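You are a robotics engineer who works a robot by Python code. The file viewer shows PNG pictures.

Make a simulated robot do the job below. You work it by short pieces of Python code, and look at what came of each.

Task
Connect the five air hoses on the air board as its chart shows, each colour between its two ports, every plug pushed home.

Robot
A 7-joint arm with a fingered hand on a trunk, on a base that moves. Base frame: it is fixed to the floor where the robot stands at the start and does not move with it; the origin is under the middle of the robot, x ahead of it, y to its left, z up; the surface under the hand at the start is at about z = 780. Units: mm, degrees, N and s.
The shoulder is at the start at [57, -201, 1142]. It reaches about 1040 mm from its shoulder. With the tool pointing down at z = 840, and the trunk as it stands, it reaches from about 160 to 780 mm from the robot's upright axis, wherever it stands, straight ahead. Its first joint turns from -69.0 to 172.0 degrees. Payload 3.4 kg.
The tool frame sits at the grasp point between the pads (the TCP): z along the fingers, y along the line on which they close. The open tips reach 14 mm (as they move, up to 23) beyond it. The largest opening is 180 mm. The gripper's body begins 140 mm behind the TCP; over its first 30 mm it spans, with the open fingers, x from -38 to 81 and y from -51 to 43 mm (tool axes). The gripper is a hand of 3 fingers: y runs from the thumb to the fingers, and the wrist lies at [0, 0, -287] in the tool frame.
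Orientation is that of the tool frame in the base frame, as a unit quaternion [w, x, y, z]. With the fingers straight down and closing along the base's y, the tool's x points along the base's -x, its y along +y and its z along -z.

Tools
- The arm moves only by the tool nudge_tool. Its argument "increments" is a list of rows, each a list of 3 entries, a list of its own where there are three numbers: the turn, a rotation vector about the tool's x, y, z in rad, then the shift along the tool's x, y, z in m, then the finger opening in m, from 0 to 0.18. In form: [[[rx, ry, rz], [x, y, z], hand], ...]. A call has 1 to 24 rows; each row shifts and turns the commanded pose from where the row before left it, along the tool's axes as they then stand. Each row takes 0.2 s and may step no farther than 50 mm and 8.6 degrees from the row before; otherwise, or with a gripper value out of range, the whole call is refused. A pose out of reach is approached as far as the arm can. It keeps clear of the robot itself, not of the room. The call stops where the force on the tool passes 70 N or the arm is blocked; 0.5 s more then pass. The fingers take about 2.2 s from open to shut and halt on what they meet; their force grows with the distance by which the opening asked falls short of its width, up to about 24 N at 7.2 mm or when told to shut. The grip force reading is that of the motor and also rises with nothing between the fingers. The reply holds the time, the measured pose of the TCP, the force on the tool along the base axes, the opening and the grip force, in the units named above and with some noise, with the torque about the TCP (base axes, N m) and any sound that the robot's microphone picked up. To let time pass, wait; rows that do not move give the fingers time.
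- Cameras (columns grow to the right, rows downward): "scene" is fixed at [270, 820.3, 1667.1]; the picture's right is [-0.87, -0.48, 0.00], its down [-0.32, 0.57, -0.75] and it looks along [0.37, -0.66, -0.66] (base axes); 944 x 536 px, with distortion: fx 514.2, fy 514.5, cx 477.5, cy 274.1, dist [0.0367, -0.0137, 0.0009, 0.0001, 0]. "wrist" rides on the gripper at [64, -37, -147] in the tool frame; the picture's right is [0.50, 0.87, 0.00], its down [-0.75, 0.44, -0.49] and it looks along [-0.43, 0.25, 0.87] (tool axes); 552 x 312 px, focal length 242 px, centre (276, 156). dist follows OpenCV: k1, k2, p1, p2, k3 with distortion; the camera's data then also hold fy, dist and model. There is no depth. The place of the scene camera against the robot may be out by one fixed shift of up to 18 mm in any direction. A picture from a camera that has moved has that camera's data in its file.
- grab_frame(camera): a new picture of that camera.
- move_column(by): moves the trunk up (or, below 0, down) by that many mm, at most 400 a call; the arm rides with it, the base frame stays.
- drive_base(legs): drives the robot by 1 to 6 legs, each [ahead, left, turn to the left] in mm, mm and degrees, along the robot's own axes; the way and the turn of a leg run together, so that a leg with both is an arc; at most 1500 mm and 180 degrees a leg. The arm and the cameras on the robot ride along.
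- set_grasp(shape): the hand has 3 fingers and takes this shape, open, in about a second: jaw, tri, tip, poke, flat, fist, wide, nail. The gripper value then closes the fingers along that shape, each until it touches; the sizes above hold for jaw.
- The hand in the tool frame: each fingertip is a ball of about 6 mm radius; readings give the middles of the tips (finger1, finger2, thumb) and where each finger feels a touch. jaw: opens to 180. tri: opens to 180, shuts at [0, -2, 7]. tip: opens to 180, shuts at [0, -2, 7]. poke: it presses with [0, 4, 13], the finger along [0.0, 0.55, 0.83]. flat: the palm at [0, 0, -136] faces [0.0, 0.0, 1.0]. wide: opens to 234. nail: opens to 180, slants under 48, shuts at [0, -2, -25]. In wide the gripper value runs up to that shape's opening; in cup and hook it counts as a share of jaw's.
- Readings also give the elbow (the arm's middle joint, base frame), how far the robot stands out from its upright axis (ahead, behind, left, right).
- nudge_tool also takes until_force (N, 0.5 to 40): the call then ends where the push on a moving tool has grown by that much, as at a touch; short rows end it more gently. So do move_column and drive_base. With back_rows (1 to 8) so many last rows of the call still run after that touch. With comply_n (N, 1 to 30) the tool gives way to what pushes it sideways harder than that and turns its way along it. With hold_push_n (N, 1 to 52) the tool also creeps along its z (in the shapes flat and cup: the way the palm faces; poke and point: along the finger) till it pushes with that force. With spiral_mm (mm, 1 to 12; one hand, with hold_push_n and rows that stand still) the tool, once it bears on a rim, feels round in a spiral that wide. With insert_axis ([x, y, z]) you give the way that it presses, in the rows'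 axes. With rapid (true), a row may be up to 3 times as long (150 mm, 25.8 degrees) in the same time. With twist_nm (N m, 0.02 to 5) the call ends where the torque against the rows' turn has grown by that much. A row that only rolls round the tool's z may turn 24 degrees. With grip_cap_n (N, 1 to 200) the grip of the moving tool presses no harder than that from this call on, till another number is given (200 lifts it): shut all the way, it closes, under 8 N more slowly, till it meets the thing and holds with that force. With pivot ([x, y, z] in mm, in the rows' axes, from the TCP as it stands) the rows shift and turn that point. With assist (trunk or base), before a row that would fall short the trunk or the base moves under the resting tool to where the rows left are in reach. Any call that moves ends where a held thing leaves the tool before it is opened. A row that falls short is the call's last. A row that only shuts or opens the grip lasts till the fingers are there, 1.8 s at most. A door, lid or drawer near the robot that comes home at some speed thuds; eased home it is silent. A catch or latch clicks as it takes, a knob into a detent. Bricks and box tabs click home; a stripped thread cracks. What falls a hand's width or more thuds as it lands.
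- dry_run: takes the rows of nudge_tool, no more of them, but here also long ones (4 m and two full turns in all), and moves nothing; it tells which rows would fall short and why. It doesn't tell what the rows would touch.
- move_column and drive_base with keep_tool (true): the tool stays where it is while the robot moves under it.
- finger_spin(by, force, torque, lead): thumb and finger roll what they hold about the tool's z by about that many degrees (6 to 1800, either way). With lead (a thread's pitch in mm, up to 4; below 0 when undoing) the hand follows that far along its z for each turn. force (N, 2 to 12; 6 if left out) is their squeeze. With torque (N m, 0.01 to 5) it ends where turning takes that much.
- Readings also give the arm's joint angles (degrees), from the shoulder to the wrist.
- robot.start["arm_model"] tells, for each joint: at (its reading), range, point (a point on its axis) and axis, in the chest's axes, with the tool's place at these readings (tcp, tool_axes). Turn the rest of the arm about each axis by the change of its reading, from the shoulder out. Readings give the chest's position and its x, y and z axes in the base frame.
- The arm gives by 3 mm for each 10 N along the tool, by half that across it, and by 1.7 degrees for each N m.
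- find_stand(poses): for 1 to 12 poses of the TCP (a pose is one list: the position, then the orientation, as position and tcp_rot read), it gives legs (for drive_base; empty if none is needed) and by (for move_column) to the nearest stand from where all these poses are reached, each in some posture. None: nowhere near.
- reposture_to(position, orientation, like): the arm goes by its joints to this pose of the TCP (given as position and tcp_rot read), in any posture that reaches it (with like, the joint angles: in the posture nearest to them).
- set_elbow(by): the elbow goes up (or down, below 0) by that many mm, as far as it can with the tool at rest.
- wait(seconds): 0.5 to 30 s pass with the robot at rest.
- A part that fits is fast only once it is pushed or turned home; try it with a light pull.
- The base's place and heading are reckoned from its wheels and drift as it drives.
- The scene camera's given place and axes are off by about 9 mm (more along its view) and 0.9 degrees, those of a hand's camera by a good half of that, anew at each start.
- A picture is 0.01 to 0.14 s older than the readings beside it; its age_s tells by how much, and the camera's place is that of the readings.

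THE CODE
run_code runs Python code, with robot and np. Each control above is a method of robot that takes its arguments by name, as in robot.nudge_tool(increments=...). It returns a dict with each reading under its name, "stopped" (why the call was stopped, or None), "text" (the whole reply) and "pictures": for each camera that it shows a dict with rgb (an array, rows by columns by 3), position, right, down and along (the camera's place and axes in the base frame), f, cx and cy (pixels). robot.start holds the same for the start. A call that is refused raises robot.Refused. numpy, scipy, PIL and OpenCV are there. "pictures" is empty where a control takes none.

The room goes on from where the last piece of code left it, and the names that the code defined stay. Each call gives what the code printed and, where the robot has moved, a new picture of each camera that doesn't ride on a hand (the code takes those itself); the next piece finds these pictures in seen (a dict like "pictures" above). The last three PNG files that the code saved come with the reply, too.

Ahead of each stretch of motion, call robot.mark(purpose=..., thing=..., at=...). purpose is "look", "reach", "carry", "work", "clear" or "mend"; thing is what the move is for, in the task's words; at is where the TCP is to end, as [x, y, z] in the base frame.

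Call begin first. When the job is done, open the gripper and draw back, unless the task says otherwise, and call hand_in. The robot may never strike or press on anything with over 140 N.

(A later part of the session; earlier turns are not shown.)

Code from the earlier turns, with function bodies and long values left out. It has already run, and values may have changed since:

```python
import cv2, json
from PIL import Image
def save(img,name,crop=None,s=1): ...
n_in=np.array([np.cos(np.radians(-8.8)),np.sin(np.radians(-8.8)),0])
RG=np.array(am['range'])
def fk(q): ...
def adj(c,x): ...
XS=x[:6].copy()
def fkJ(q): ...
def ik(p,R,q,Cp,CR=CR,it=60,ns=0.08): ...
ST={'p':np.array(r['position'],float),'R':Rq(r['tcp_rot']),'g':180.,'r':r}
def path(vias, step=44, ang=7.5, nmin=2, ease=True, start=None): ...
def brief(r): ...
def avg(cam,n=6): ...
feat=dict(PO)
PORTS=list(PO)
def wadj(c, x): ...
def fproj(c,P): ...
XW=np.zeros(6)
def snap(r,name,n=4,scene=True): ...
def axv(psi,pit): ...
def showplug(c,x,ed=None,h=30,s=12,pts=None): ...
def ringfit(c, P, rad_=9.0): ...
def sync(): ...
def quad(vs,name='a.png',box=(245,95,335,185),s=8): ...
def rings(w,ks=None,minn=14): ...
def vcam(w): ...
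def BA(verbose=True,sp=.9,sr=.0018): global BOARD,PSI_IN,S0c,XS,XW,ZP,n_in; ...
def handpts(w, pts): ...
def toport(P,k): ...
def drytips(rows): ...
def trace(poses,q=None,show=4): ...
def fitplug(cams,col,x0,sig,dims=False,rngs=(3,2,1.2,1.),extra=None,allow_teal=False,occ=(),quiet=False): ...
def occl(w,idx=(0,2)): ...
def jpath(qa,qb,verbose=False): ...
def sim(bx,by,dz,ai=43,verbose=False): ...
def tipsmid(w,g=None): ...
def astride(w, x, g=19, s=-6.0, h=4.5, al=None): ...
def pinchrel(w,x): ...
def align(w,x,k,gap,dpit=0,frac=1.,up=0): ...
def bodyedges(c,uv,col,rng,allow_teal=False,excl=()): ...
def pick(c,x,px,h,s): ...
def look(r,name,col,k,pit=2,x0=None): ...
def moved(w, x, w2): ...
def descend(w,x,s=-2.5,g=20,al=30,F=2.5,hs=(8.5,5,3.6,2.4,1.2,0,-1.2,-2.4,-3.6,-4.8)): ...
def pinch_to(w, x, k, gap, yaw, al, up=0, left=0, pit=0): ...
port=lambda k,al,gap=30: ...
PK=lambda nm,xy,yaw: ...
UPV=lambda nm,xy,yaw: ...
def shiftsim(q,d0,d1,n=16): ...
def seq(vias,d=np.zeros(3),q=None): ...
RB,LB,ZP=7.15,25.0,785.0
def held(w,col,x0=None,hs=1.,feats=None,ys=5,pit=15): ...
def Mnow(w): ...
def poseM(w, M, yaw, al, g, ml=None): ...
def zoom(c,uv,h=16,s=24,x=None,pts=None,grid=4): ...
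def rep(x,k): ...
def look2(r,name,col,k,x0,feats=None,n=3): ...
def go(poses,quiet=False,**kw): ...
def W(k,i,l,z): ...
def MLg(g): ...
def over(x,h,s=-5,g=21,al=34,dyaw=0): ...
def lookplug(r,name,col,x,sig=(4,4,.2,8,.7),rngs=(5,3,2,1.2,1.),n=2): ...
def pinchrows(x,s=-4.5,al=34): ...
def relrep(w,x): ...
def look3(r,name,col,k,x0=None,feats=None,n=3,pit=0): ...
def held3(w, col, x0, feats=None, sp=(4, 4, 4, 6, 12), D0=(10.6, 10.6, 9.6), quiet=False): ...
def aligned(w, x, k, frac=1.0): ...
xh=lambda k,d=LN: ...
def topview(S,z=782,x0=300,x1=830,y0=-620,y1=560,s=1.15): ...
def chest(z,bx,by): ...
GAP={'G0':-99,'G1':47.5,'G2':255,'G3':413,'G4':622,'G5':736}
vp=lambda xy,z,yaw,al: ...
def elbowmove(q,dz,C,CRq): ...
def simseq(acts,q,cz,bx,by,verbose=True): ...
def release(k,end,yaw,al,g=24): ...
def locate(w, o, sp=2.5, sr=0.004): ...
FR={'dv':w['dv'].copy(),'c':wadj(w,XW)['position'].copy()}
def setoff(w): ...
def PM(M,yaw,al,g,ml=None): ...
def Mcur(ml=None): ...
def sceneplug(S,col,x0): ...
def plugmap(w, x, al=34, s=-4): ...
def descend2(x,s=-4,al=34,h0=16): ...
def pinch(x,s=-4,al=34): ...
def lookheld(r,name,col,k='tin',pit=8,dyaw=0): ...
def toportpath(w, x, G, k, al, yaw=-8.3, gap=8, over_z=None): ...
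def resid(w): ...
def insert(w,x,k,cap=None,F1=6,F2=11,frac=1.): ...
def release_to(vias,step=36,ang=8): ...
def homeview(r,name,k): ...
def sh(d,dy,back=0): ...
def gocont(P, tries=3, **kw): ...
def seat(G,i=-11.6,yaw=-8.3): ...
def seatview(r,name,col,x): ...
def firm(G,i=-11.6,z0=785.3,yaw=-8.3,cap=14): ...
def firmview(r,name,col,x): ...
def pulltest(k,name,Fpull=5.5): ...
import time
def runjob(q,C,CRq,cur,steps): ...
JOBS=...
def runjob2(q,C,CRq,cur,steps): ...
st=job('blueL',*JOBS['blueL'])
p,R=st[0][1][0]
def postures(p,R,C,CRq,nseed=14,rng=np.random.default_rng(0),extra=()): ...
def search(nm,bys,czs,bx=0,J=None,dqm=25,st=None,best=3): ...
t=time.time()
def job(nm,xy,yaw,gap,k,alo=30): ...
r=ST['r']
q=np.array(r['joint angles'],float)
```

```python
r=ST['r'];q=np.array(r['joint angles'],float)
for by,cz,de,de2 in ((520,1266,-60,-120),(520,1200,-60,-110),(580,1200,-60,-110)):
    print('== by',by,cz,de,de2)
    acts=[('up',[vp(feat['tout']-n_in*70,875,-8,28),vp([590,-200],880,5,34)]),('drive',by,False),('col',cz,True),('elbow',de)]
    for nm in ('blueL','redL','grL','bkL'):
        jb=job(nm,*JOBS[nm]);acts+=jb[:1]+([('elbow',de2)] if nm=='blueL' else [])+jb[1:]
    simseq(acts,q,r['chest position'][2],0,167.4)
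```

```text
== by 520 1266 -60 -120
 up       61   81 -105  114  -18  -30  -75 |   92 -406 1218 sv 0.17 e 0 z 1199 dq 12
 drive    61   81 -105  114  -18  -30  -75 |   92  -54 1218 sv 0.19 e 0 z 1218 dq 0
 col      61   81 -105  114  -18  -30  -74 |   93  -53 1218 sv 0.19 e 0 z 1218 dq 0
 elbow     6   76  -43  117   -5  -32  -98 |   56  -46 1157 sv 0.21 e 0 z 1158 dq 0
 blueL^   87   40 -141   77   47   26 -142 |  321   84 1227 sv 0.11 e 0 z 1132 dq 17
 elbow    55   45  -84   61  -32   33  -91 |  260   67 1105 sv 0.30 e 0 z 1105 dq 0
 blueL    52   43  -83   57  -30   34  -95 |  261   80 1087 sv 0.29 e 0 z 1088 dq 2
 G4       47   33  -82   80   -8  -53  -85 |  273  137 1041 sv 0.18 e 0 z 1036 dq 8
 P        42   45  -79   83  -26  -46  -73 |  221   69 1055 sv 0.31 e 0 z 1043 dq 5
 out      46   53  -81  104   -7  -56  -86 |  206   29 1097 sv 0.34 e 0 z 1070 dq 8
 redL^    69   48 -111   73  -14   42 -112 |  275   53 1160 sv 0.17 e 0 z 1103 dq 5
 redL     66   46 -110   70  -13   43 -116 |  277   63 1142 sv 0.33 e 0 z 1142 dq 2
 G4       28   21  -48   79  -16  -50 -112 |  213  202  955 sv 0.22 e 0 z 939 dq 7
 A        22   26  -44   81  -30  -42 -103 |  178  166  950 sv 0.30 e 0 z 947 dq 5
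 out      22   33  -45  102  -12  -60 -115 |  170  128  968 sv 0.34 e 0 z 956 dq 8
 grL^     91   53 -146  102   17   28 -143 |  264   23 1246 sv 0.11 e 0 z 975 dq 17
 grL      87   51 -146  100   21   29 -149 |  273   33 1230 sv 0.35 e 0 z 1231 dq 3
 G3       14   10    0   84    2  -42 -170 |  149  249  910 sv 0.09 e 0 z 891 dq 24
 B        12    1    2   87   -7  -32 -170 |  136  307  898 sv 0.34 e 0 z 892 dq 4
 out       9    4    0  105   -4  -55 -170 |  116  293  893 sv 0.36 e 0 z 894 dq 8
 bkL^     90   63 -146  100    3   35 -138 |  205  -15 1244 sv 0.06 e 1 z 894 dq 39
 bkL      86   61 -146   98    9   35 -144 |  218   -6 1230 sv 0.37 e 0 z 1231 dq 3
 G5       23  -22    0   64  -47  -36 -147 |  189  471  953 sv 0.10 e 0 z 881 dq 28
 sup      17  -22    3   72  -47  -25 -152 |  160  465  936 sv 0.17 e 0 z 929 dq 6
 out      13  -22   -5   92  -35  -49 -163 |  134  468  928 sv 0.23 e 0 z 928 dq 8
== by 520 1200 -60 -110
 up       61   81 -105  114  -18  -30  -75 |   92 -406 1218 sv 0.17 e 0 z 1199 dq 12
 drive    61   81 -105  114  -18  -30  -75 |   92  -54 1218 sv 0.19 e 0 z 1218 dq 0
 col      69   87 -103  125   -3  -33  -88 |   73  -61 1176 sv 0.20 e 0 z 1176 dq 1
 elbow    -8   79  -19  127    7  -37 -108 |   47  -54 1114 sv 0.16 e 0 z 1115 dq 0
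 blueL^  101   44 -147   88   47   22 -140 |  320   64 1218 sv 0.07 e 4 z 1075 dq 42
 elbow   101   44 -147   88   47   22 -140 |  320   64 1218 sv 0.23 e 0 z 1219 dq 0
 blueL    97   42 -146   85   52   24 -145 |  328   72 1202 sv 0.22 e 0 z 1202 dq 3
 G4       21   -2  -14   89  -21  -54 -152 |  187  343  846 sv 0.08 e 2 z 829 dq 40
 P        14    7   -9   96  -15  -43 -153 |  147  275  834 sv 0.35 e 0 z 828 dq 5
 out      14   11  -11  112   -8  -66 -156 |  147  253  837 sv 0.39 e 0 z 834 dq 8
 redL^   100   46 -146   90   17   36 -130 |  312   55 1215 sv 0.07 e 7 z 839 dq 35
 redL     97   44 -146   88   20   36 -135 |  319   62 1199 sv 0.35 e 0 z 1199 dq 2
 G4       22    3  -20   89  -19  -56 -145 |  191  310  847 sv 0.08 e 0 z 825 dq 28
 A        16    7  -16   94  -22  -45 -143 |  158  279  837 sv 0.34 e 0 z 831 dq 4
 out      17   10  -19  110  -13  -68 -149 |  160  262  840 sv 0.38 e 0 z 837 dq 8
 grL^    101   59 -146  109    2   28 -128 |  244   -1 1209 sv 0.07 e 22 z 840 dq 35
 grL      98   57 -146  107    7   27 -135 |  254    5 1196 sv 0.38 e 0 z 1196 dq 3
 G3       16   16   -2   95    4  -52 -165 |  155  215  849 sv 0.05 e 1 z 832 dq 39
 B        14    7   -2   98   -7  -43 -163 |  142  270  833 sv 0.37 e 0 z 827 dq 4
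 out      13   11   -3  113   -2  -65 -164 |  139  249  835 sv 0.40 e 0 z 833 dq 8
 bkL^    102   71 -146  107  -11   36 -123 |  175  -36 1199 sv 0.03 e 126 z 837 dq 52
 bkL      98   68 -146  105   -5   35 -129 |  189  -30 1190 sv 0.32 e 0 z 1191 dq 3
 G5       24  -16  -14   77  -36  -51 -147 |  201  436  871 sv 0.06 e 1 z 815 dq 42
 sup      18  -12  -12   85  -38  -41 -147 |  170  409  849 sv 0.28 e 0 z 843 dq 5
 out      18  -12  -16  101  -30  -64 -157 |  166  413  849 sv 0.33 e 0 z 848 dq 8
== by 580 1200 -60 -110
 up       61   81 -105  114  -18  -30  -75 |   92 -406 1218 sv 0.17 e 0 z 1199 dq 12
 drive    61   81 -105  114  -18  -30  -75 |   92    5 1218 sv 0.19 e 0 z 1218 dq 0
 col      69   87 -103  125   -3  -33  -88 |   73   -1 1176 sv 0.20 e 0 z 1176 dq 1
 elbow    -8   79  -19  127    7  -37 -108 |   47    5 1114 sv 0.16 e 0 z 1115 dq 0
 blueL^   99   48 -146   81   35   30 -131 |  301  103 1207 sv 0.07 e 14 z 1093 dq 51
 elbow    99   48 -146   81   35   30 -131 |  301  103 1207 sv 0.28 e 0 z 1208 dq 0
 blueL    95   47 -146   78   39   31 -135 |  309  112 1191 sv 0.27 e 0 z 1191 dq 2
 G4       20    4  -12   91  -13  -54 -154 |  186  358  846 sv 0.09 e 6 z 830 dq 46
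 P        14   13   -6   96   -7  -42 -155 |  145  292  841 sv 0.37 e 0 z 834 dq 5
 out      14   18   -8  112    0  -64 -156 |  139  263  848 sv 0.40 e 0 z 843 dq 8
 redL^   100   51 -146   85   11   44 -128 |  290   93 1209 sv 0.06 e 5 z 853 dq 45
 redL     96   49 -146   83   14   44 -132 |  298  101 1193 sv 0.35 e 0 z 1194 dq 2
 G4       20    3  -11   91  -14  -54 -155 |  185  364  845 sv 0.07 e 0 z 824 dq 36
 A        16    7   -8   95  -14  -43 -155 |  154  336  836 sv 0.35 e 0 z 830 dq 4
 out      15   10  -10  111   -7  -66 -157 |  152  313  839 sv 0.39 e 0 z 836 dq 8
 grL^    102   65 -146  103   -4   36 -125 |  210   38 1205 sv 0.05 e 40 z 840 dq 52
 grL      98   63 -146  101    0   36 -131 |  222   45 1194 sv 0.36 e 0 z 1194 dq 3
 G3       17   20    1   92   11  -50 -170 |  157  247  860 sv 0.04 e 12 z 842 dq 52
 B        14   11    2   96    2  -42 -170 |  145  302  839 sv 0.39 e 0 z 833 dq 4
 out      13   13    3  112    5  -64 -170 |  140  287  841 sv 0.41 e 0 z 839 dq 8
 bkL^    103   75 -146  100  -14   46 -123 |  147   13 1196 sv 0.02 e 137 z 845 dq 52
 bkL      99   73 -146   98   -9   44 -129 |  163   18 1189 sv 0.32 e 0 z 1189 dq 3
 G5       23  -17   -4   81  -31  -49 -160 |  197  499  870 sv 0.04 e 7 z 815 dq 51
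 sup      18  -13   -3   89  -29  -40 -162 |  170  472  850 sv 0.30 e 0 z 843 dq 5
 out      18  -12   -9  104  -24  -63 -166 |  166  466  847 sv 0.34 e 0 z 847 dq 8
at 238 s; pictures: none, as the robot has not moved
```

```python
def job2(nm,prev=None,alt=20,zt=850):
    xy,yaw,gap,k=JOBS[nm];jb=job(nm,xy,yaw,gap,k,alo=alt)
    if yaw>0:
        a=axv(yaw,0)[:2]
        jb[0]=(nm+'^',[vp(np.array(xy)-a*25,zt-8,yaw-15,alt+2),vp(xy,812,yaw,34)])
    jb[-1]=('out',[vp(feat[k]-n_in*60,zt+8,-8,alt)])
    return jb
r=ST['r'];q=np.array(r['joint angles'],float)
for by,cz,de in ((520,1266,-60),(520,1266,-100)):
    print('== by',by,cz,de)
    acts=[('up',[vp(feat['tout']-n_in*70,870,-8,24),vp([600,-150],865,-8,22)]),('drive',by,False),('elbow',de)]
    for nm in ('blueL','redL','grL','bkL'):
        acts+=job2(nm)
    simseq(acts,q,r['chest position'][2],0,167.4)
```

```text
== by 520 1266 -60
 up       52   67 -103  113  -31  -61  -60 |  155 -373 1152 sv 0.18 e 0 z 1152 dq 8
 drive    52   67 -103  113  -31  -61  -60 |  155  -20 1152 sv 0.36 e 0 z 1152 dq 0
 elbow    21   64  -66  113  -32  -55  -74 |  102  -11 1089 sv 0.33 e 0 z 1090 dq 0
 blueL^   45   42  -63   58  -52   40  -82 |  247   82 1066 sv 0.13 e 0 z 1032 dq 9
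 blueL    44   40  -62   54  -50   41  -86 |  248   94 1053 sv 0.28 e 0 z 1053 dq 2
 G4       65   34 -110   82   -2  -53  -66 |  319  130 1116 sv 0.09 e 0 z 1038 dq 16
 P        62   46 -110   84  -22  -50  -55 |  269   62 1126 sv 0.35 e 0 z 1118 dq 5
 out      63   52 -110   96  -24  -58  -57 |  247   36 1140 sv 0.36 e 0 z 1134 dq 6
 redL^    95   32 -144   72 -157  -44   56 |  356  132 1274 sv 0.12 e 0 z 1145 dq 16
 redL     91   30 -144   68 -156  -45   54 |  360  140 1252 sv 0.33 e 0 z 1252 dq 2
 G4       23  -23   40   84 -164   35  -44 |  188  452  943 sv 0.08 e 106 z 890 dq 33
 A        18  -22   35   84 -163   29  -49 |  162  451  931 sv 0.29 e 75 z 923 dq 5
 out      11  -23   30   97 -164   33  -44 |  117  456  917 sv 0.31 e 5 z 918 dq 7
 grL^      8   23   -1   87 -100   89  -82 |  102  168  921 sv 0.30 e 0 z 880 dq 7
 grL       7   22   -1   84 -101   88  -86 |   99  173  918 sv 0.45 e 0 z 919 dq 2
 G3       17    2   29   80 -159   44  -32 |  164  290  909 sv 0.30 e 0 z 883 dq 6
 B        13   -2   26   84 -156   33  -34 |  141  322  899 sv 0.28 e 0 z 893 dq 4
 out       7   -4   26   96 -156   37  -33 |  102  338  889 sv 0.30 e 0 z 889 dq 7
 bkL^      2   39   -6   88  -84   82  -87 |   66   81  967 sv 0.24 e 0 z 884 dq 9
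 bkL       2   37   -7   85  -85   81  -91 |   65   88  961 sv 0.42 e 0 z 962 dq 2
 G5       26  -23   45   87 -164   28  -54 |  200  450  949 sv 0.27 e 300 z 880 dq 13
 sup      20  -23   37   82 -164   21  -53 |  173  453  937 sv 0.28 e 249 z 927 dq 6
 out      11  -23   27   95 -164   26  -46 |  122  457  919 sv 0.30 e 136 z 920 dq 7
== by 520 1266 -100
 up       52   67 -103  113  -31  -61  -60 |  155 -373 1152 sv 0.18 e 0 z 1152 dq 8
 drive    52   67 -103  113  -31  -61  -60 |  155  -20 1152 sv 0.36 e 0 z 1152 dq 0
 elbow     8   58  -50  113  -31  -52  -84 |   72    5 1051 sv 0.32 e 0 z 1051 dq 0
 blueL^   54   45  -82   61  -34   34  -90 |  259   69 1099 sv 0.19 e 0 z 1054 dq 7
 blueL    51   43  -81   57  -32   35  -94 |  260   80 1083 sv 0.29 e 0 z 1084 dq 2
 G4       49   33  -86   81   -7  -53  -83 |  278  134 1049 sv 0.17 e 0 z 1044 dq 8
 P        44   46  -83   83  -25  -46  -71 |  227   66 1063 sv 0.32 e 0 z 1051 dq 5
 out      42   51  -82   96  -26  -54  -72 |  202   39 1076 sv 0.34 e 0 z 1070 dq 6
 redL^    94   33 -142   72 -160  -43   58 |  352  126 1270 sv 0.04 e 0 z 1084 dq 30
 redL     90   32 -141   69 -160  -44   56 |  356  133 1248 sv 0.33 e 0 z 1249 dq 2
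 G4       23  -23   40   84 -164   35  -44 |  188  452  943 sv 0.14 e 106 z 890 dq 33
 A        18  -22   35   84 -163   29  -49 |  162  451  931 sv 0.29 e 75 z 923 dq 5
 out      11  -23   30   97 -164   33  -44 |  117  456  917 sv 0.31 e 5 z 918 dq 7
 grL^      8   23   -1   87 -100   89  -82 |  102  168  921 sv 0.30 e 0 z 880 dq 7
 grL       7   22   -1   84 -101   88  -86 |   99  173  918 sv 0.45 e 0 z 919 dq 2
 G3       17    2   29   80 -159   44  -32 |  164  290  909 sv 0.30 e 0 z 883 dq 6
 B        13   -2   26   84 -156   33  -34 |  141  322  899 sv 0.28 e 0 z 893 dq 4
 out       7   -4   26   96 -156   37  -33 |  102  338  889 sv 0.30 e 0 z 889 dq 7
 bkL^      2   39   -6   88  -84   82  -87 |   66   81  967 sv 0.24 e 0 z 884 dq 9
 bkL       2   37   -7   85  -85   81  -91 |   65   88  961 sv 0.42 e 0 z 962 dq 2
 G5       26  -23   45   87 -164   28  -54 |  200  450  949 sv 0.27 e 300 z 880 dq 13
 sup      20  -23   37   82 -164   21  -53 |  173  453  937 sv 0.28 e 249 z 927 dq 6
 out      11  -23   27   95 -164   26  -46 |  122  457  919 sv 0.30 e 136 z 920 dq 7
at 238 s; pictures: none, as the robot has not moved
```

```python
P=release_to([PM(W('tout',-70,12,868),-8,24,24),PM([605,-150,866],-8,22,21)])
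trace(P)
robot.mark(purpose='clear',thing='let go of the yellow plug in port tout',at=list(map(float,P[-1][0])))
r=go(P)
Sx=adj(avg('scene',2),XS)
Image.fromarray(showplug(Sx,xh('tout'),None,22,16,pts=feat['tout'])).save('a.png')
```

```text
3 [  56.   81. -100.   98.  -43.  -31.  -45.] 0.0 [ 109. -410. 1204.] sv 0.194
7 [  53.   72. -103.  114.  -34.  -58.  -58.] 0.0 [ 146. -392. 1167.] sv 0.343
9 [  53.   68. -104.  116.  -32.  -64.  -61.] 0.0 [ 168. -379. 1148.] sv 0.373
t 241.6 stop None p [602.2, -141.1, 874.8] F [0.8, 0.3, 0.3] T [0.02, 0.04, -0.01] w 22.4 gf 0.0 q [51.5, 67.7, -102.4, 116.2, -31.9, -63.2, -62.0] el [165.9, -373.5, 1146.8]
    {'fingertips': [[15.0, 8.8, 6.5], [-14.7, 9.6, 7.0], [0.3, -17.2, 7.2]], "joints allow a turn about the tool's z of": [360.0, -120.0]}
    miss [1.5 2.3 0. ]
at 242 s; pictures: scene, a.png
```

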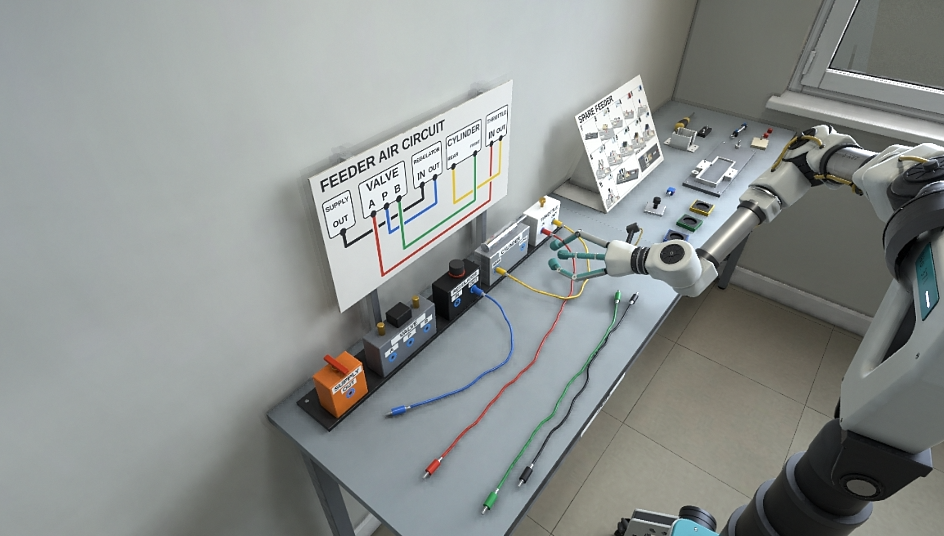

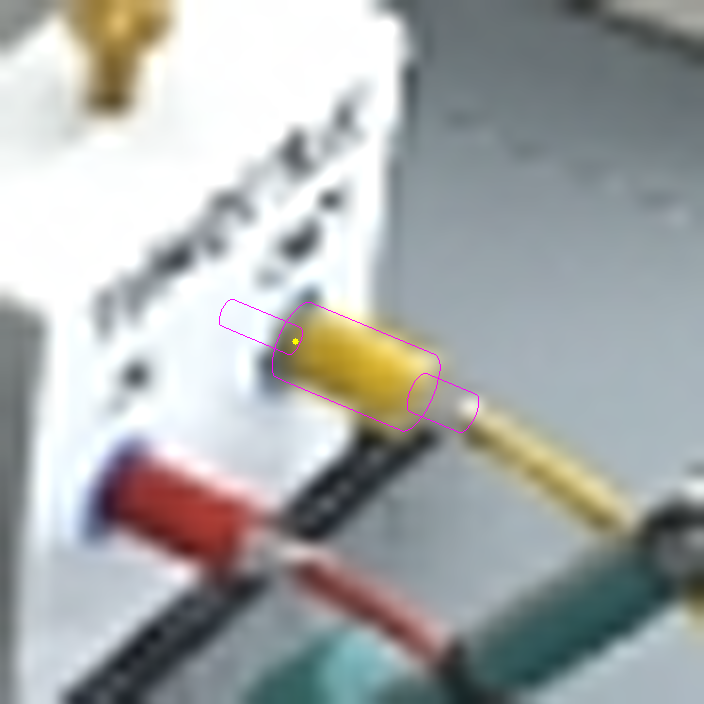

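```python
def runsteps(q,C,CRq,cur,steps):
    o=[]
    for nm,vs in steps:
        sv=9;em=0;dq=0;zl=9e9;zh=0;tv=0
        for pp,RR,_ in path([(v[0],v[1],10) for v in vs],start=cur,step=35,ang=6.5,ease=False):
            q0=q;q,e,el=ik(pp,RR,q,C,CRq,it=5,ns=0);em=max(em,e);dq=max(dq,abs(q-q0).max());tv+=abs(q-q0).sum();sv=min(sv,np.linalg.svd(fkJ(q)[3])[1][-1]);zl=min(zl,el[2]);zh=max(zh,el[2])
        cur=(pp,RR,10);o.append(dict(nm=nm,q=q.copy(),el=el,sv=sv,e=em,dq=dq,zl=zl,zh=zh,tv=tv,cur=cur))
        if em>8: break
    return o
def cost(o): return max(a['dq'] for a in o)+50*max(a['e'] for a in o)+sum(a['tv'] for a in o)/100+abs(o[-1]['el'][2]-1085)/15
def showo(o):
    for a in o: print('   %-6s'%a['nm'],' '.join('%4d'%v for v in a['q']),'|',' '.join('%4d'%v for v in a['el']),'sv %.2f e %.0f z %.0f..%.0f dq %.0f'%(a['sv'],a['e'],a['zl'],a['zh'],a['dq']))
def bestjob(nm,q,C,CRq,des=(0,),alts=(20,24,28,32),zts=(835,855)):
    p_,R_,_=fk(q);cur=(CRq@p_+C,CRq@R_,10);L=[]
    for de in des:
        qq=q if de==0 else ik(cur[0],cur[1],elbowmove(q,de,C,CRq),C,CRq,it=3,ns=0)[0]
        for alt in alts:
            for zt in zts:
                jb=job2(nm,alt=alt,zt=zt);jb[-1]=('out',[vp(feat[JOBS[nm][3]]-n_in*50,855,-8,24)])
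                o=runsteps(qq,C,CRq,cur,jb);L.append((cost(o)+(2 if de else 0),de,alt,zt,o))
    L.sort(key=lambda a:a[0]);return L
r=ST['r'];q0=np.array(r['joint angles'],float);t=time.time()
for by in (500,580):
    C,CRq=chest(1266,0,by);q=q0;print('== by',by)
    for nm in ('blueL','redL','grL'):
        L=bestjob(nm,q,C,CRq,des=(0,-60,-100) if nm=='blueL' else (0,-40));print(nm,[(round(a[0]),)+a[1:4] for a in L[:5]]);showo(L[0][4]);q=L[0][4][-1]['q']
print(time.time()-t)
```

```text
== by 500
blueL [(19, -60, 24, 855), (19, 0, 32, 835), (19, -100, 20, 855), (20, -100, 20, 835), (20, 0, 28, 855)]
   blueL^   56   44  -87   63  -30   30  -91 |  267   52 1107 sv 0.16 e 0 z 1086..1107 dq 9
   blueL    53   42  -86   59  -28   31  -95 |  267   63 1090 sv 0.29 e 0 z 1091..1099 dq 2
   G4       47   30  -82   80   -8  -55  -86 |  277  130 1035 sv 0.19 e 0 z 1028..1075 dq 9
   P        42   43  -79   84  -25  -48  -74 |  226   59 1049 sv 0.33 e 0 z 1037..1049 dq 6
   out      42   48  -79   96  -19  -54  -80 |  213   33 1067 sv 0.35 e 0 z 1059..1068 dq 6
redL [(18, 0, 28, 855), (18, 0, 28, 835), (20, -40, 24, 835), (20, -40, 24, 855), (22, -40, 20, 855)]
   redL^    52   46  -81   69  -42   49  -97 |  251   46 1093 sv 0.13 e 0 z 1077..1116 dq 8
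   redL     49   44  -80   66  -41   49 -100 |  251   55 1080 sv 0.33 e 0 z 1081..1087 dq 2
   G4       49   31  -85   80   -7  -55  -83 |  283  127 1045 sv 0.15 e 0 z 1038..1079 dq 10
   A        46   38  -84   83  -23  -53  -74 |  253   87 1047 sv 0.36 e 0 z 1044..1047 dq 8
   out      46   43  -84   95  -17  -59  -79 |  242   62 1062 sv 0.38 e 0 z 1055..1062 dq 6
grL [(23, -40, 28, 835), (24, -40, 28, 855), (25, -40, 24, 855), (27, 0, 32, 835), (27, -40, 24, 835)]
   grL^     32   55  -62   90  -57   48  -88 |  164    1 1071 sv 0.10 e 0 z 1031..1112 dq 9
   grL      31   53  -62   86  -57   47  -92 |  164    9 1059 sv 0.36 e 0 z 1059..1066 dq 2
   G3       30   47  -58   83   -8  -37  -98 |  175   34 1036 sv 0.16 e 0 z 1032..1074 dq 10
   B        25   42  -53   84  -27  -39  -89 |  170   62 1003 sv 0.28 e 0 z 1003..1022 dq 9
   out      24   47  -54   96  -20  -46  -93 |  154   33 1024 sv 0.31 e 0 z 1014..1024 dq 7
== by 580
blueL [(17, 0, 32, 835), (19, -60, 28, 835), (19, -100, 24, 855), (19, 0, 32, 855), (21, -60, 28, 855)]
   blueL^   52   47  -79   55  -31   41  -95 |  249  119 1101 sv 0.12 e 0 z 1102..1174 dq 10
   blueL    50   44  -79   51  -29   42  -99 |  252  131 1086 sv 0.27 e 0 z 1087..1094 dq 2
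   G4       44   38  -77   81   -8  -48  -88 |  248  167 1041 sv 0.18 e 0 z 1037..1075 dq 10
   P        37   49  -71   81  -28  -38  -74 |  194  110 1055 sv 0.27 e 0 z 1045..1056 dq 7
   out      37   55  -72   94  -20  -44  -79 |  177   82 1081 sv 0.29 e 0 z 1068..1081 dq 7
redL [(20, -40, 28, 835), (20, -40, 24, 855), (21, -40, 28, 855), (21, -40, 24, 835), (21, 0, 32, 835)]
   redL^    48   49  -74   64  -41   58 -102 |  229  107 1094 sv 0.16 e 0 z 1052..1107 dq 7
   redL     47   47  -74   60  -41   58 -105 |  232  117 1082 sv 0.31 e 0 z 1082..1089 dq 2
   G4       41   37  -73   81   -9  -48  -91 |  243  170 1033 sv 0.16 e 0 z 1027..1075 dq 9
   A        36   43  -69   81  -26  -42  -79 |  208  138 1033 sv 0.30 e 0 z 1032..1034 dq 9
   out      36   49  -70   94  -19  -49  -84 |  193  110 1053 sv 0.32 e 0 z 1044..1054 dq 7
grL [(23, 0, 32, 855), (23, 0, 32, 835), (24, -40, 20, 835), (24, -40, 20, 855), (24, -40, 24, 835)]
   grL^     25   58  -52   85  -54   57  -96 |  133   65 1077 sv 0.07 e 0 z 1070..1167 dq 11
   grL      24   56  -52   82  -54   56  -99 |  134   73 1065 sv 0.38 e 0 z 1065..1071 dq 2
   G3       27   51  -53   78   -4  -27 -103 |  158   96 1046 sv 0.21 e 0 z 1037..1084 dq 11
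   B        20   44  -42   80  -26  -28  -94 |  144  128 1003 sv 0.24 e 0 z 1003..1028 dq 11
   out      18   51  -45   93  -18  -36  -96 |  124   92 1033 sv 0.26 e 0 z 1018..1033 dq 7
42.603872776031494
at 242 s; pictures: none, as the robot has not moved
```

```python
robot.mark(purpose='reach',thing='the free blue plug',at=[605.,211.,875.])
r=robot.drive_base(legs=[[5,352,0]]);ST['r']=r;sync();brief(r);print(r['robot x, y, heading'])
w=snap(r,'bl_far',n=3,scene=False);FR['fresh']=True
locate(w,rings(w),sp=5,sr=.008);setoff(w);c=vcam(w)
save(w['rgb'],'b.png',None,2)
Sx=adj(avg('scene',4),XS)
xs=sceneplug(Sx,'blue',[716,362,57]);print(ST['off'],FR)
```

```text
t 244.3 stop None p [607.0, 202.2, 874.3] F [-0.3, 0.4, 0.5] T [0.0, 0.02, -0.01] w 22.4 gf 0.1 q [51.5, 67.7, -102.4, 116.2, -31.9, -63.2, -62.0] el [167.6, -32.7, 1148.8]
    {'fingertips': [[15.0, 8.8, 6.5], [-14.7, 9.6, 7.0], [0.3, -17.2, 7.2]]}
[3.1, 507.2, 1.2]
  no ports in view
blue fit [712.83 364.29 785.    52.17   0.03] sd [0.93 1.11 0.1  4.36 0.5 ] n [37] rms 0.38
[-0.28  6.96  1.8 ] {'dv': array([-5.98, -6.52, -0.41,  0.  ,  0.  , -0.01]), 'c': array([ 552.11, -375.8 ,  925.44]), 'fresh': True}
at 244 s; pictures: scene, b.png, c.png
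```

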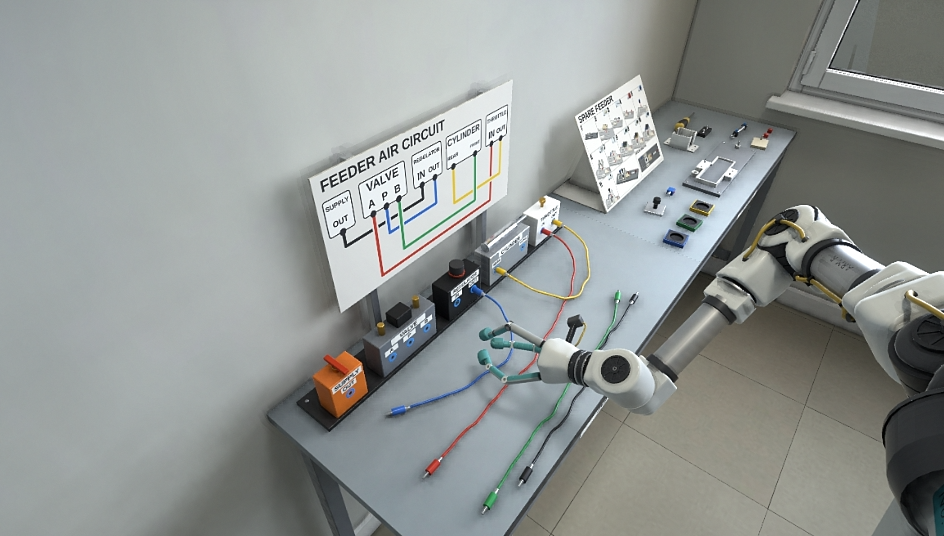

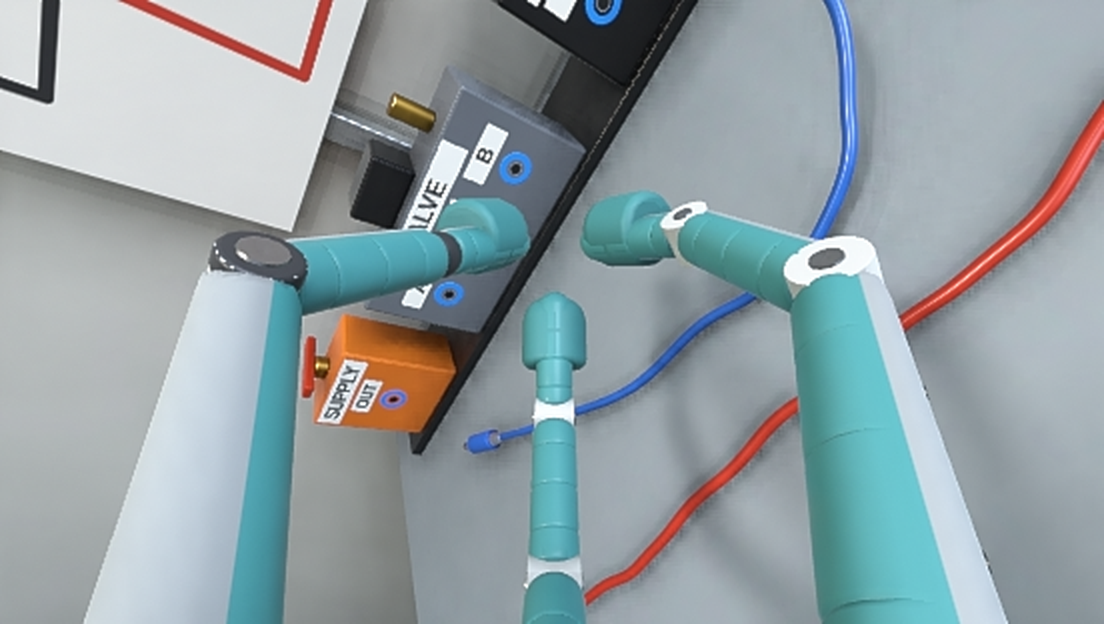

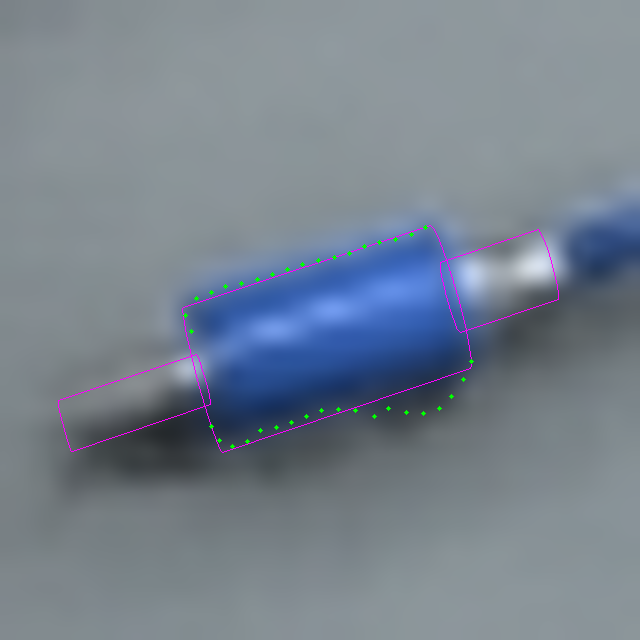

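```python
c0=wadj(w,XW);im=w['rgb'].copy();im=cv2.resize(im,None,fx=2,fy=2,interpolation=cv2.INTER_CUBIC)
for k in ('rin','B','P','A','sup'):
    for cc,col in ((c0,(255,0,255)),(vcam(w),(255,255,0))):
        u=fproj(cc,feat[k])[0];cv2.circle(im,(int(u[0]*2+.5),int(u[1]*2+.5)),2,col,-1)
Image.fromarray(im).save('b.png')
```

```text
at 244 s; pictures: b.png
```

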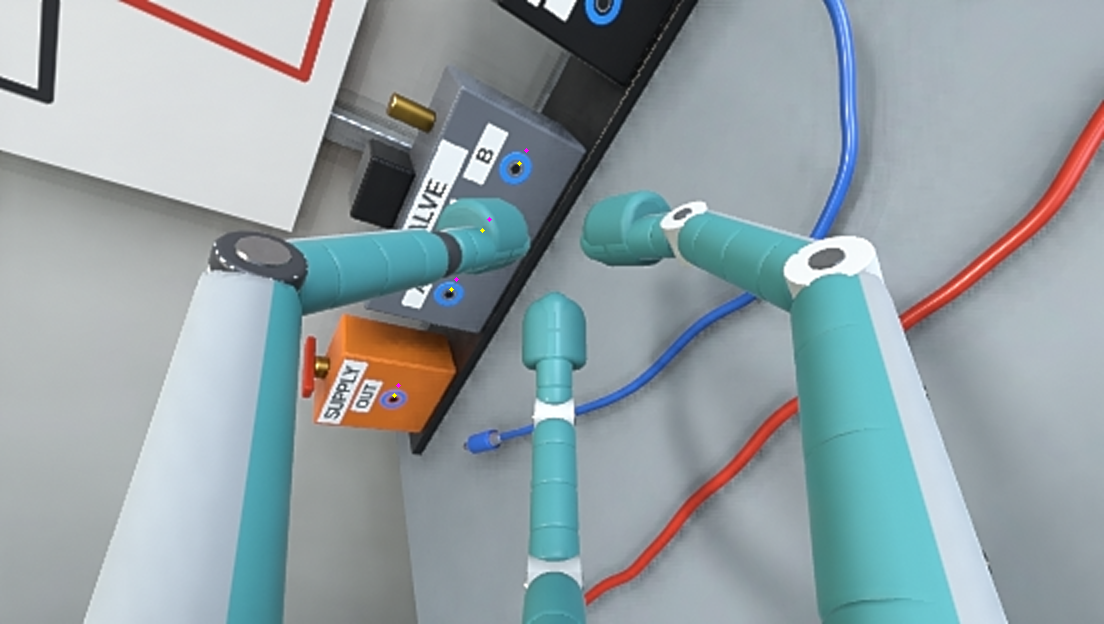

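```python
def prior(w):
    c0=wadj(w,XW);return np.r_[FR['dv'][:3]+np.cross(FR['dv'][3:],c0['position']-FR['c']),FR['dv'][3:]]
def rings(w,ks=None,minn=14,dv=None):
    wc=adj(wadj(w,XW),prior(w) if dv is None else dv);o={}
    for k in ks or PORTS:
        q=feat[k]-wc['position']
        if q@wc['along']<60: continue
        uv=fproj(wc,feat[k])[0]
        if not(-3<uv[0]<555 and -3<uv[1]<315): continue
        try: f=ringfit(wc,feat[k],10.5)
        except Exception as e: f=None
        if f is not None and f[2]>=minn: o[k]=f
    return o
o=rings(w);print(o)
FR['fresh']=True;locate(w,o,sp=5,sr=.008)
o=rings(w);print(o)
FR['fresh']=True;locate(w,o,sp=5,sr=.008);setoff(w);c=vcam(w);print(ST['off'],FR)
x,ed=fitplug([c,Sx],'blue',np.r_[xs[:2],ZP,xs[3],0],[6,6,.2,8,.7],rngs=(2,1.5,1.2,1))
Image.fromarray(np.hstack([showplug(c,x,ed[0],20,16),showplug(Sx,x,ed[1],16,20)])).save('a.png')
```

```text
{'sup': (array([195.8 , 199.04]), array([4.27, 0.15, 1.27]), 45), 'A': (array([223.79, 146.48]), array([3.69, 0.67, 0.59]), 50), 'B': (array([257.26,  83.71]), array([3.87, 1.03, 0.12]), 64)}
  view [-1.56 -8.89 -0.97] [ 0.1   0.11 -0.78] {'sup': 45, 'A': 50, 'B': 64} res 0.1
{'sup': (array([195.82, 199.06]), array([ 0.19, -0.2 ,  1.23]), 38), 'A': (array([223.84, 146.49]), array([-0.17, -0.08,  0.54]), 51), 'B': (array([257.26,  83.71]), array([0.03, 0.03, 0.13]), 64), 'rin': (array([301.28,   0.69]), array([1.09, 0.3 , 0.14]), 42)}
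  view [-3.5  -7.91 -0.14] [ 0.06  0.12 -1.03] {'sup': 38, 'A': 51, 'B': 64, 'rin': 42} res 0.2
[ 2.6  10.07  1.68] {'dv': array([-3.5 , -7.91, -0.14,  0.  ,  0.  , -0.02]), 'c': array([475.69, 159.11, 960.04])}
blue fit [713.12 364.24 784.98  50.53   0.17] sd [0.5  0.56 0.19 0.86 0.7 ] n [39, 36] rms 0.29
at 244 s; pictures: a.png
```

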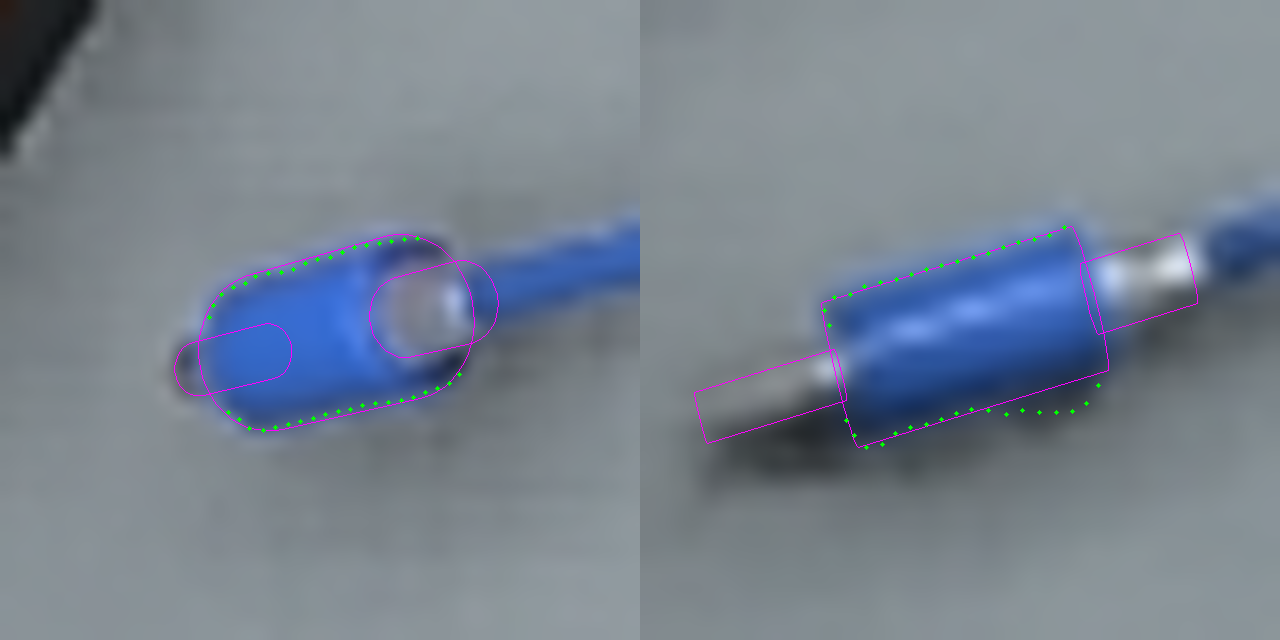

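```python
def simreal(segs,q=None,start=None):
    r=ST['r'];q=np.array(r['joint angles'],float) if q is None else q;Cq=np.array(r['chest position']);CRq=np.array(r['chest axes']).T
    p_,R_,_=fk(np.array(r['joint angles'],float));dp=CRq@p_+Cq-ST['p'];dR=CRq@R_@ST['R'].T;o=[]
    for nm,P in segs:
        sv=9;em=0;dq=0;zl=9e9;zh=0;tv=0
        for p,R,g in P:
            q0=q;q,e,el=ik(p+dp,dR@R,q,Cq,CRq,it=6,ns=0);em=max(em,e);dq=max(dq,abs(q-q0).max());tv+=abs(q-q0).sum();sv=min(sv,np.linalg.svd(fkJ(q)[3])[1][-1]);zl=min(zl,el[2]);zh=max(zh,el[2])
        o.append(dict(nm=nm,q=q.copy(),el=el,sv=sv,e=em,dq=dq,zl=zl,zh=zh,tv=tv))
    return o
def carryvias(x,G,alc=27,M=None,back=40,mid=None):
    a=axv(x[3],0);M=x[:3]-a*4 if M is None else M;E=W('tin',-back,G,802);D=np.linalg.norm((E-M)[:2])
    # a Hermite-like curve that leaves along the plug and arrives along the port's axis
    c1=M+a*min(.22*D,35);c2=E-n_in*min(.25*D,45)
    bz=lambda t:((1-t)**3*M+3*t*(1-t)**2*c1+3*t*t*(1-t)*c2+t**3*E)[:2]
    yw=lambda t:x[3]+(-10*np.sign(-1)*0-8.3-x[3])*t
    return [PM(np.r_[(M+a*2)[:2],795],x[3],31,11),PM(np.r_[bz(.25),802],yw(.2),alc,11),PM(np.r_[bz(.6),802],yw(.6),alc,11),PM(E,yw(.96),max(alc,27),11),PM(W('tin',-11,G,801),-8.3,29,11)]
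def plan(x,G,k,first=None,alts=(22,25,28,31,34),zts=(835,855),show=True):
    L=[];a=axv(x[3],0)
    for alt in alts:
        for zt in zts:
            vias=[PM(np.r_[(x[:3]-a*28)[:2],zt-4],x[3]-14*np.sign(x[3]),alt+(34-alt)*.2,21),over(x,22,-4)]
            P=release_to(first(alt,zt)+vias) if first else path(vias,step=40,ang=7)
            P2=path([over(x,-1,-4)],start=P[-1]);P3=path(carryvias(x,G),start=P2[-1],step=24,ang=6)
            P4=path([PM(W('tin',-11,G,786),-8.3,33,11),PM(W(k,-40,0,826),-8.3,22,0),PM(W(k,-12,0,826),-8.3,22,0),PM(W(k,-45,0,856),-8.3,24,0)],start=P3[-1],step=30)
            o=simreal([('go',P),('pick',P2),('carry',P3),('port',P4)]);L.append((cost(o),alt,zt,o,P))
    L.sort(key=lambda a:a[0])
    if show: print([(round(a[0]),a[1],a[2]) for a in L]);showo(L[0][3])
    return L[0][4]
G=GAP['G4'];k='P'
P=plan(x,G,k);print(len(P))
```

```text
[(18, 31, 835), (18, 28, 855), (19, 31, 855), (21, 34, 835), (22, 28, 835), (22, 34, 855), (31, 25, 855), (48, 25, 835), (591, 22, 855), (6030, 22, 835)]
   go       56   50  -88   74  -34   19  -83 |  257   32 1113 sv 0.14 e 0 z 1113..1153 dq 11
   pick     53   48  -85   72  -33   19  -87 |  255   41 1096 sv 0.24 e 0 z 1096..1105 dq 2
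   carry    45   32  -79   84  -14  -57  -85 |  276  128 1025 sv 0.18 e 0 z 1021..1088 dq 9
   port     41   50  -77  100  -20  -56  -81 |  216   34 1062 sv 0.34 e 0 z 1027..1063 dq 5
10
at 244 s; pictures: none, as the robot has not moved
```

```python
robot.mark(purpose='reach',thing='the free blue plug',at=list(map(float,over(x,-1,-4)[0])))
r=go(P)
w,x=lookplug(r,'bl_h','blue',x)
Image.fromarray(plugmap(w,x)).save('b.png')
```

```text
t 247.4 stop None p [709.6, 371.6, 819.6] F [0.4, -0.6, -0.2] T [0.01, 0.0, 0.03] w 22.4 gf 0.1 q [56.9, 50.7, -88.4, 74.8, -34.7, 19.7, -83.4] el [261.2, 36.6, 1113.3]
    {'fingertips': [[15.0, 8.8, 6.5], [-14.7, 9.6, 7.0], [0.3, -17.2, 7.2]], "joints allow a turn about the tool's z of": [350.0, -100.0]}
    miss [ 0.3 -0.4 -0.1]
  view [ -1.34 -11.97  -0.27] [ 0.06  0.11 -1.04] {'sup': 84} res 0.0
blue fit [713.2  363.94 785.28  51.93   0.54] sd [0.16 0.39 0.43 0.69 0.93] n [65] rms 0.7
  tips rel [-2.45  0.25 21.87]
at 247 s; pictures: scene, a.png, b.png
```

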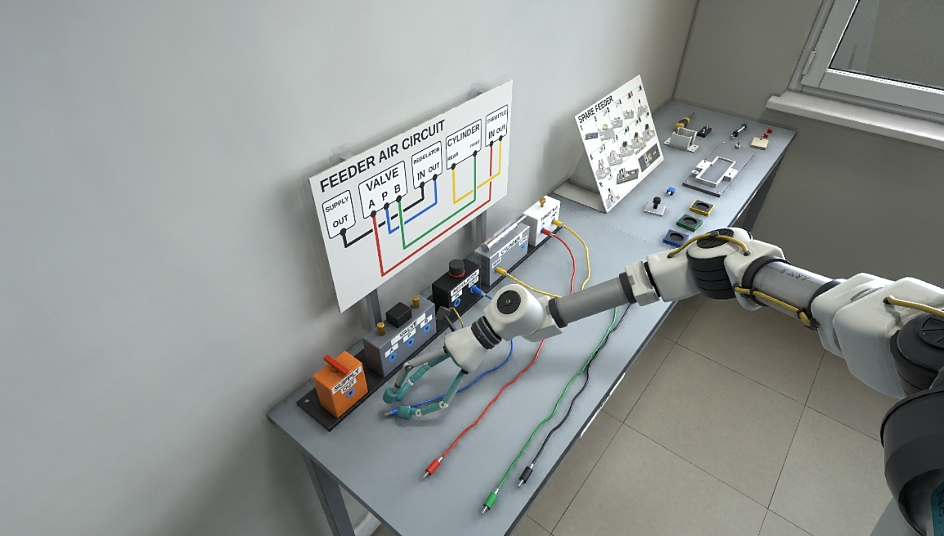

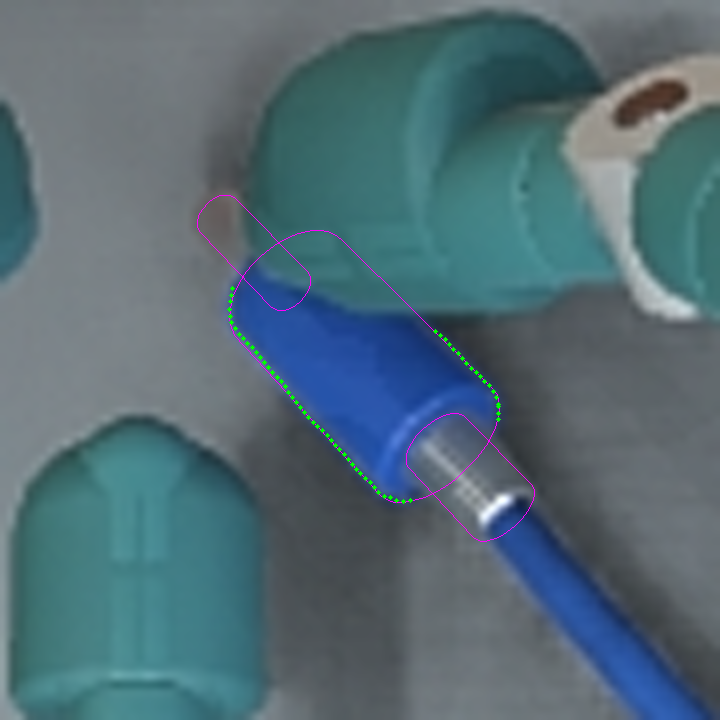

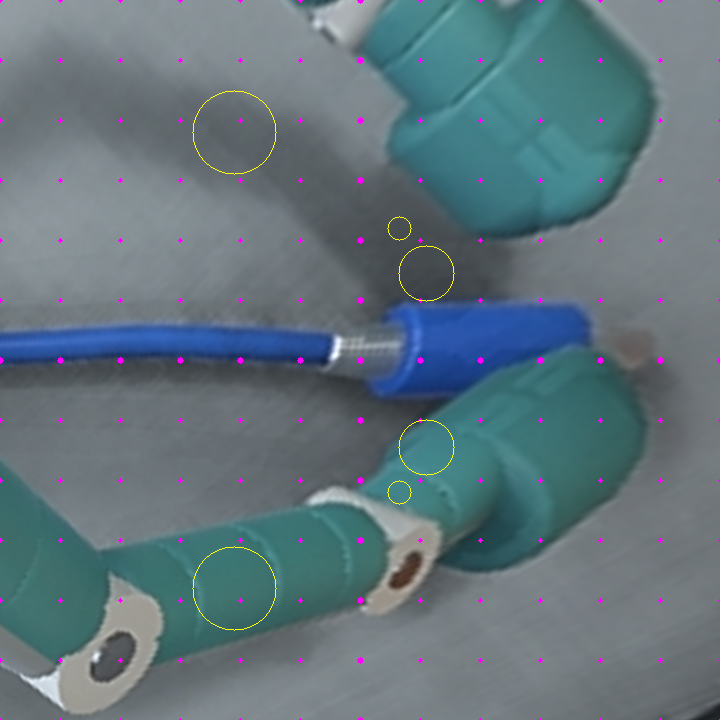

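```python
x[3]=51.2
r=go(descend2(x,s=-4,al=34))
w,x=lookplug(r,'bl_d','blue',x)
```

```text
t 249.0 stop None p [706.6, 370.3, 798.9] F [-0.4, 0.1, 0.0] T [0.0, 0.0, 0.02] w 22.4 gf 0.0 q [53.3, 49.2, -85.7, 72.1, -33.4, 20.9, -87.4] el [258.8, 42.6, 1096.6]
    {'fingertips': [[15.0, 8.8, 6.5], [-14.7, 9.6, 7.0], [0.3, -17.2, 7.2]], 'touch': [[22.0, 16.8, 7.8], None, None], "joints allow a turn about the tool's z of": [350.0, -100.0]}
    miss [-1.9 -0.3  1.7]
  view [ -2.1  -11.65  -0.53] [ 0.06  0.12 -1.02] {'sup': 73} res 0.0
blue fit [713.2  363.88 785.53  49.91   3.45] sd [0.16 0.72 0.69 1.02 1.97] n [80] rms 0.91
  tips rel [-5.31  1.29 -0.34]
at 249 s; pictures: scene, a.png
```

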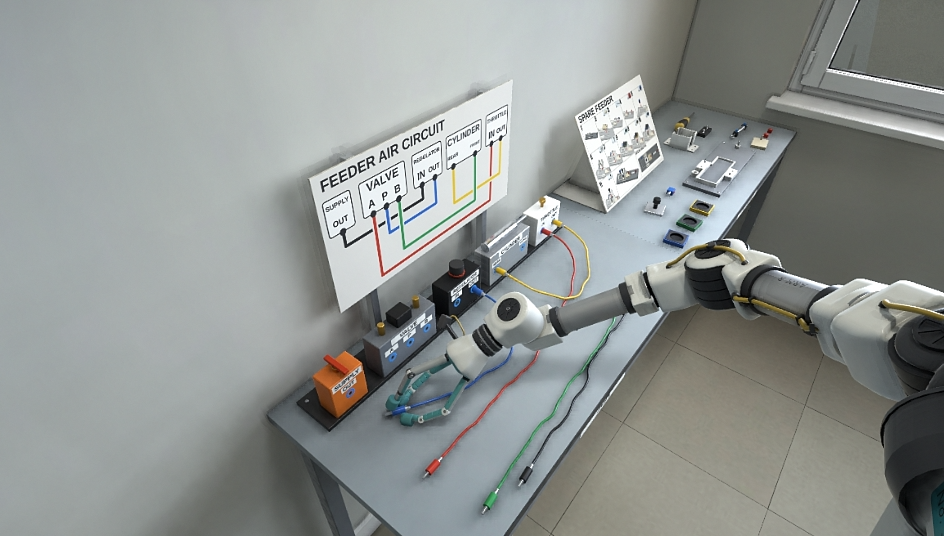

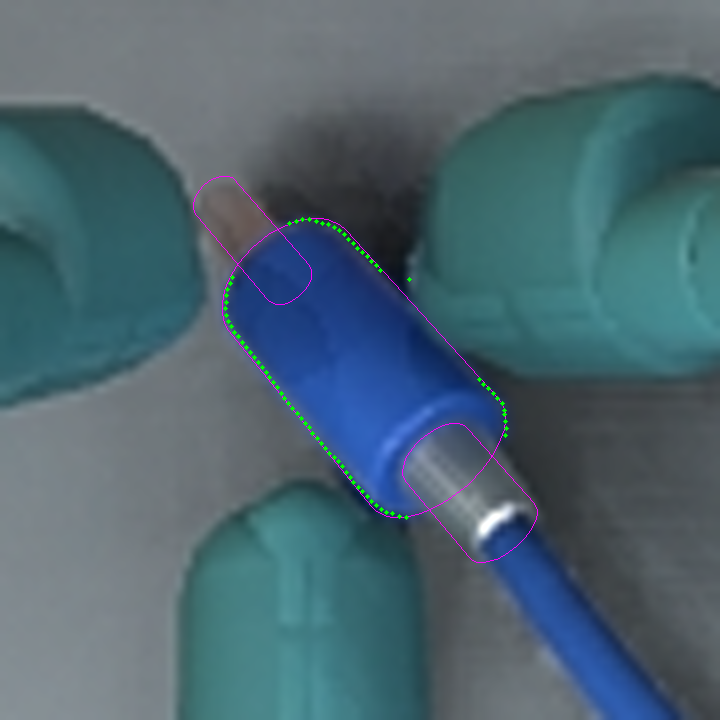

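```python
x[2]=785.2;x[3]=51;x[4]=0
def pinch(x,name,col):
    r=go([over(x,-.9,-4,19),over(x,-1.3,-4,15),over(x,-1.9,-4,11)],grip_cap_n=2.5)
    w=snap(r,name,n=2,scene=False);locate(w,rings(w));c=vcam(w)
    x2,ed=fitplug([c],col,np.r_[x[:2],ZP+.5,x[3],0],[3,3,1,5,4],occ=occl(w),allow_teal=True);relrep(w,x2)
    Image.fromarray(showplug(c,x2,ed[0],45,8)).save('a.png');return r,w,x2
r,w,x2=pinch(x,'bl_p','blue')
```

```text
t 249.8 stop None p [709.7, 369.9, 794.5] F [0.0, -0.6, 2.1] T [0.0, -0.01, 0.01] w 19.1 gf 2.4 q [52.9, 48.6, -85.2, 71.0, -33.1, 21.3, -88.1] el [260.8, 45.3, 1093.9]
    {'fingertips': [[10.9, 5.0, 6.0], [-13.1, 5.6, 6.5], [-0.1, -12.6, 6.1]], 'touch': [[11.3, 9.1, 7.6], [-12.0, 8.8, 5.7], None], "joints allow a turn about the tool's z of": [350.0, -100.0]}
    miss [0.2 0.2 1.3]
  view [ -2.66 -11.25  -0.32] [ 0.07  0.12 -1.  ] {'sup': 81} res 0.0
blue fit [713.6  363.31 785.71  49.88   0.4 ] sd [0.15 0.76 0.72 0.98 1.82] n [55] rms 0.36
  tips in plug frame [[-3.1, -11.2, -0.6], [-3.6, 12.8, -1.2], [6.6, -0.0, 13.9]]
at 251 s; pictures: scene, a.png
```

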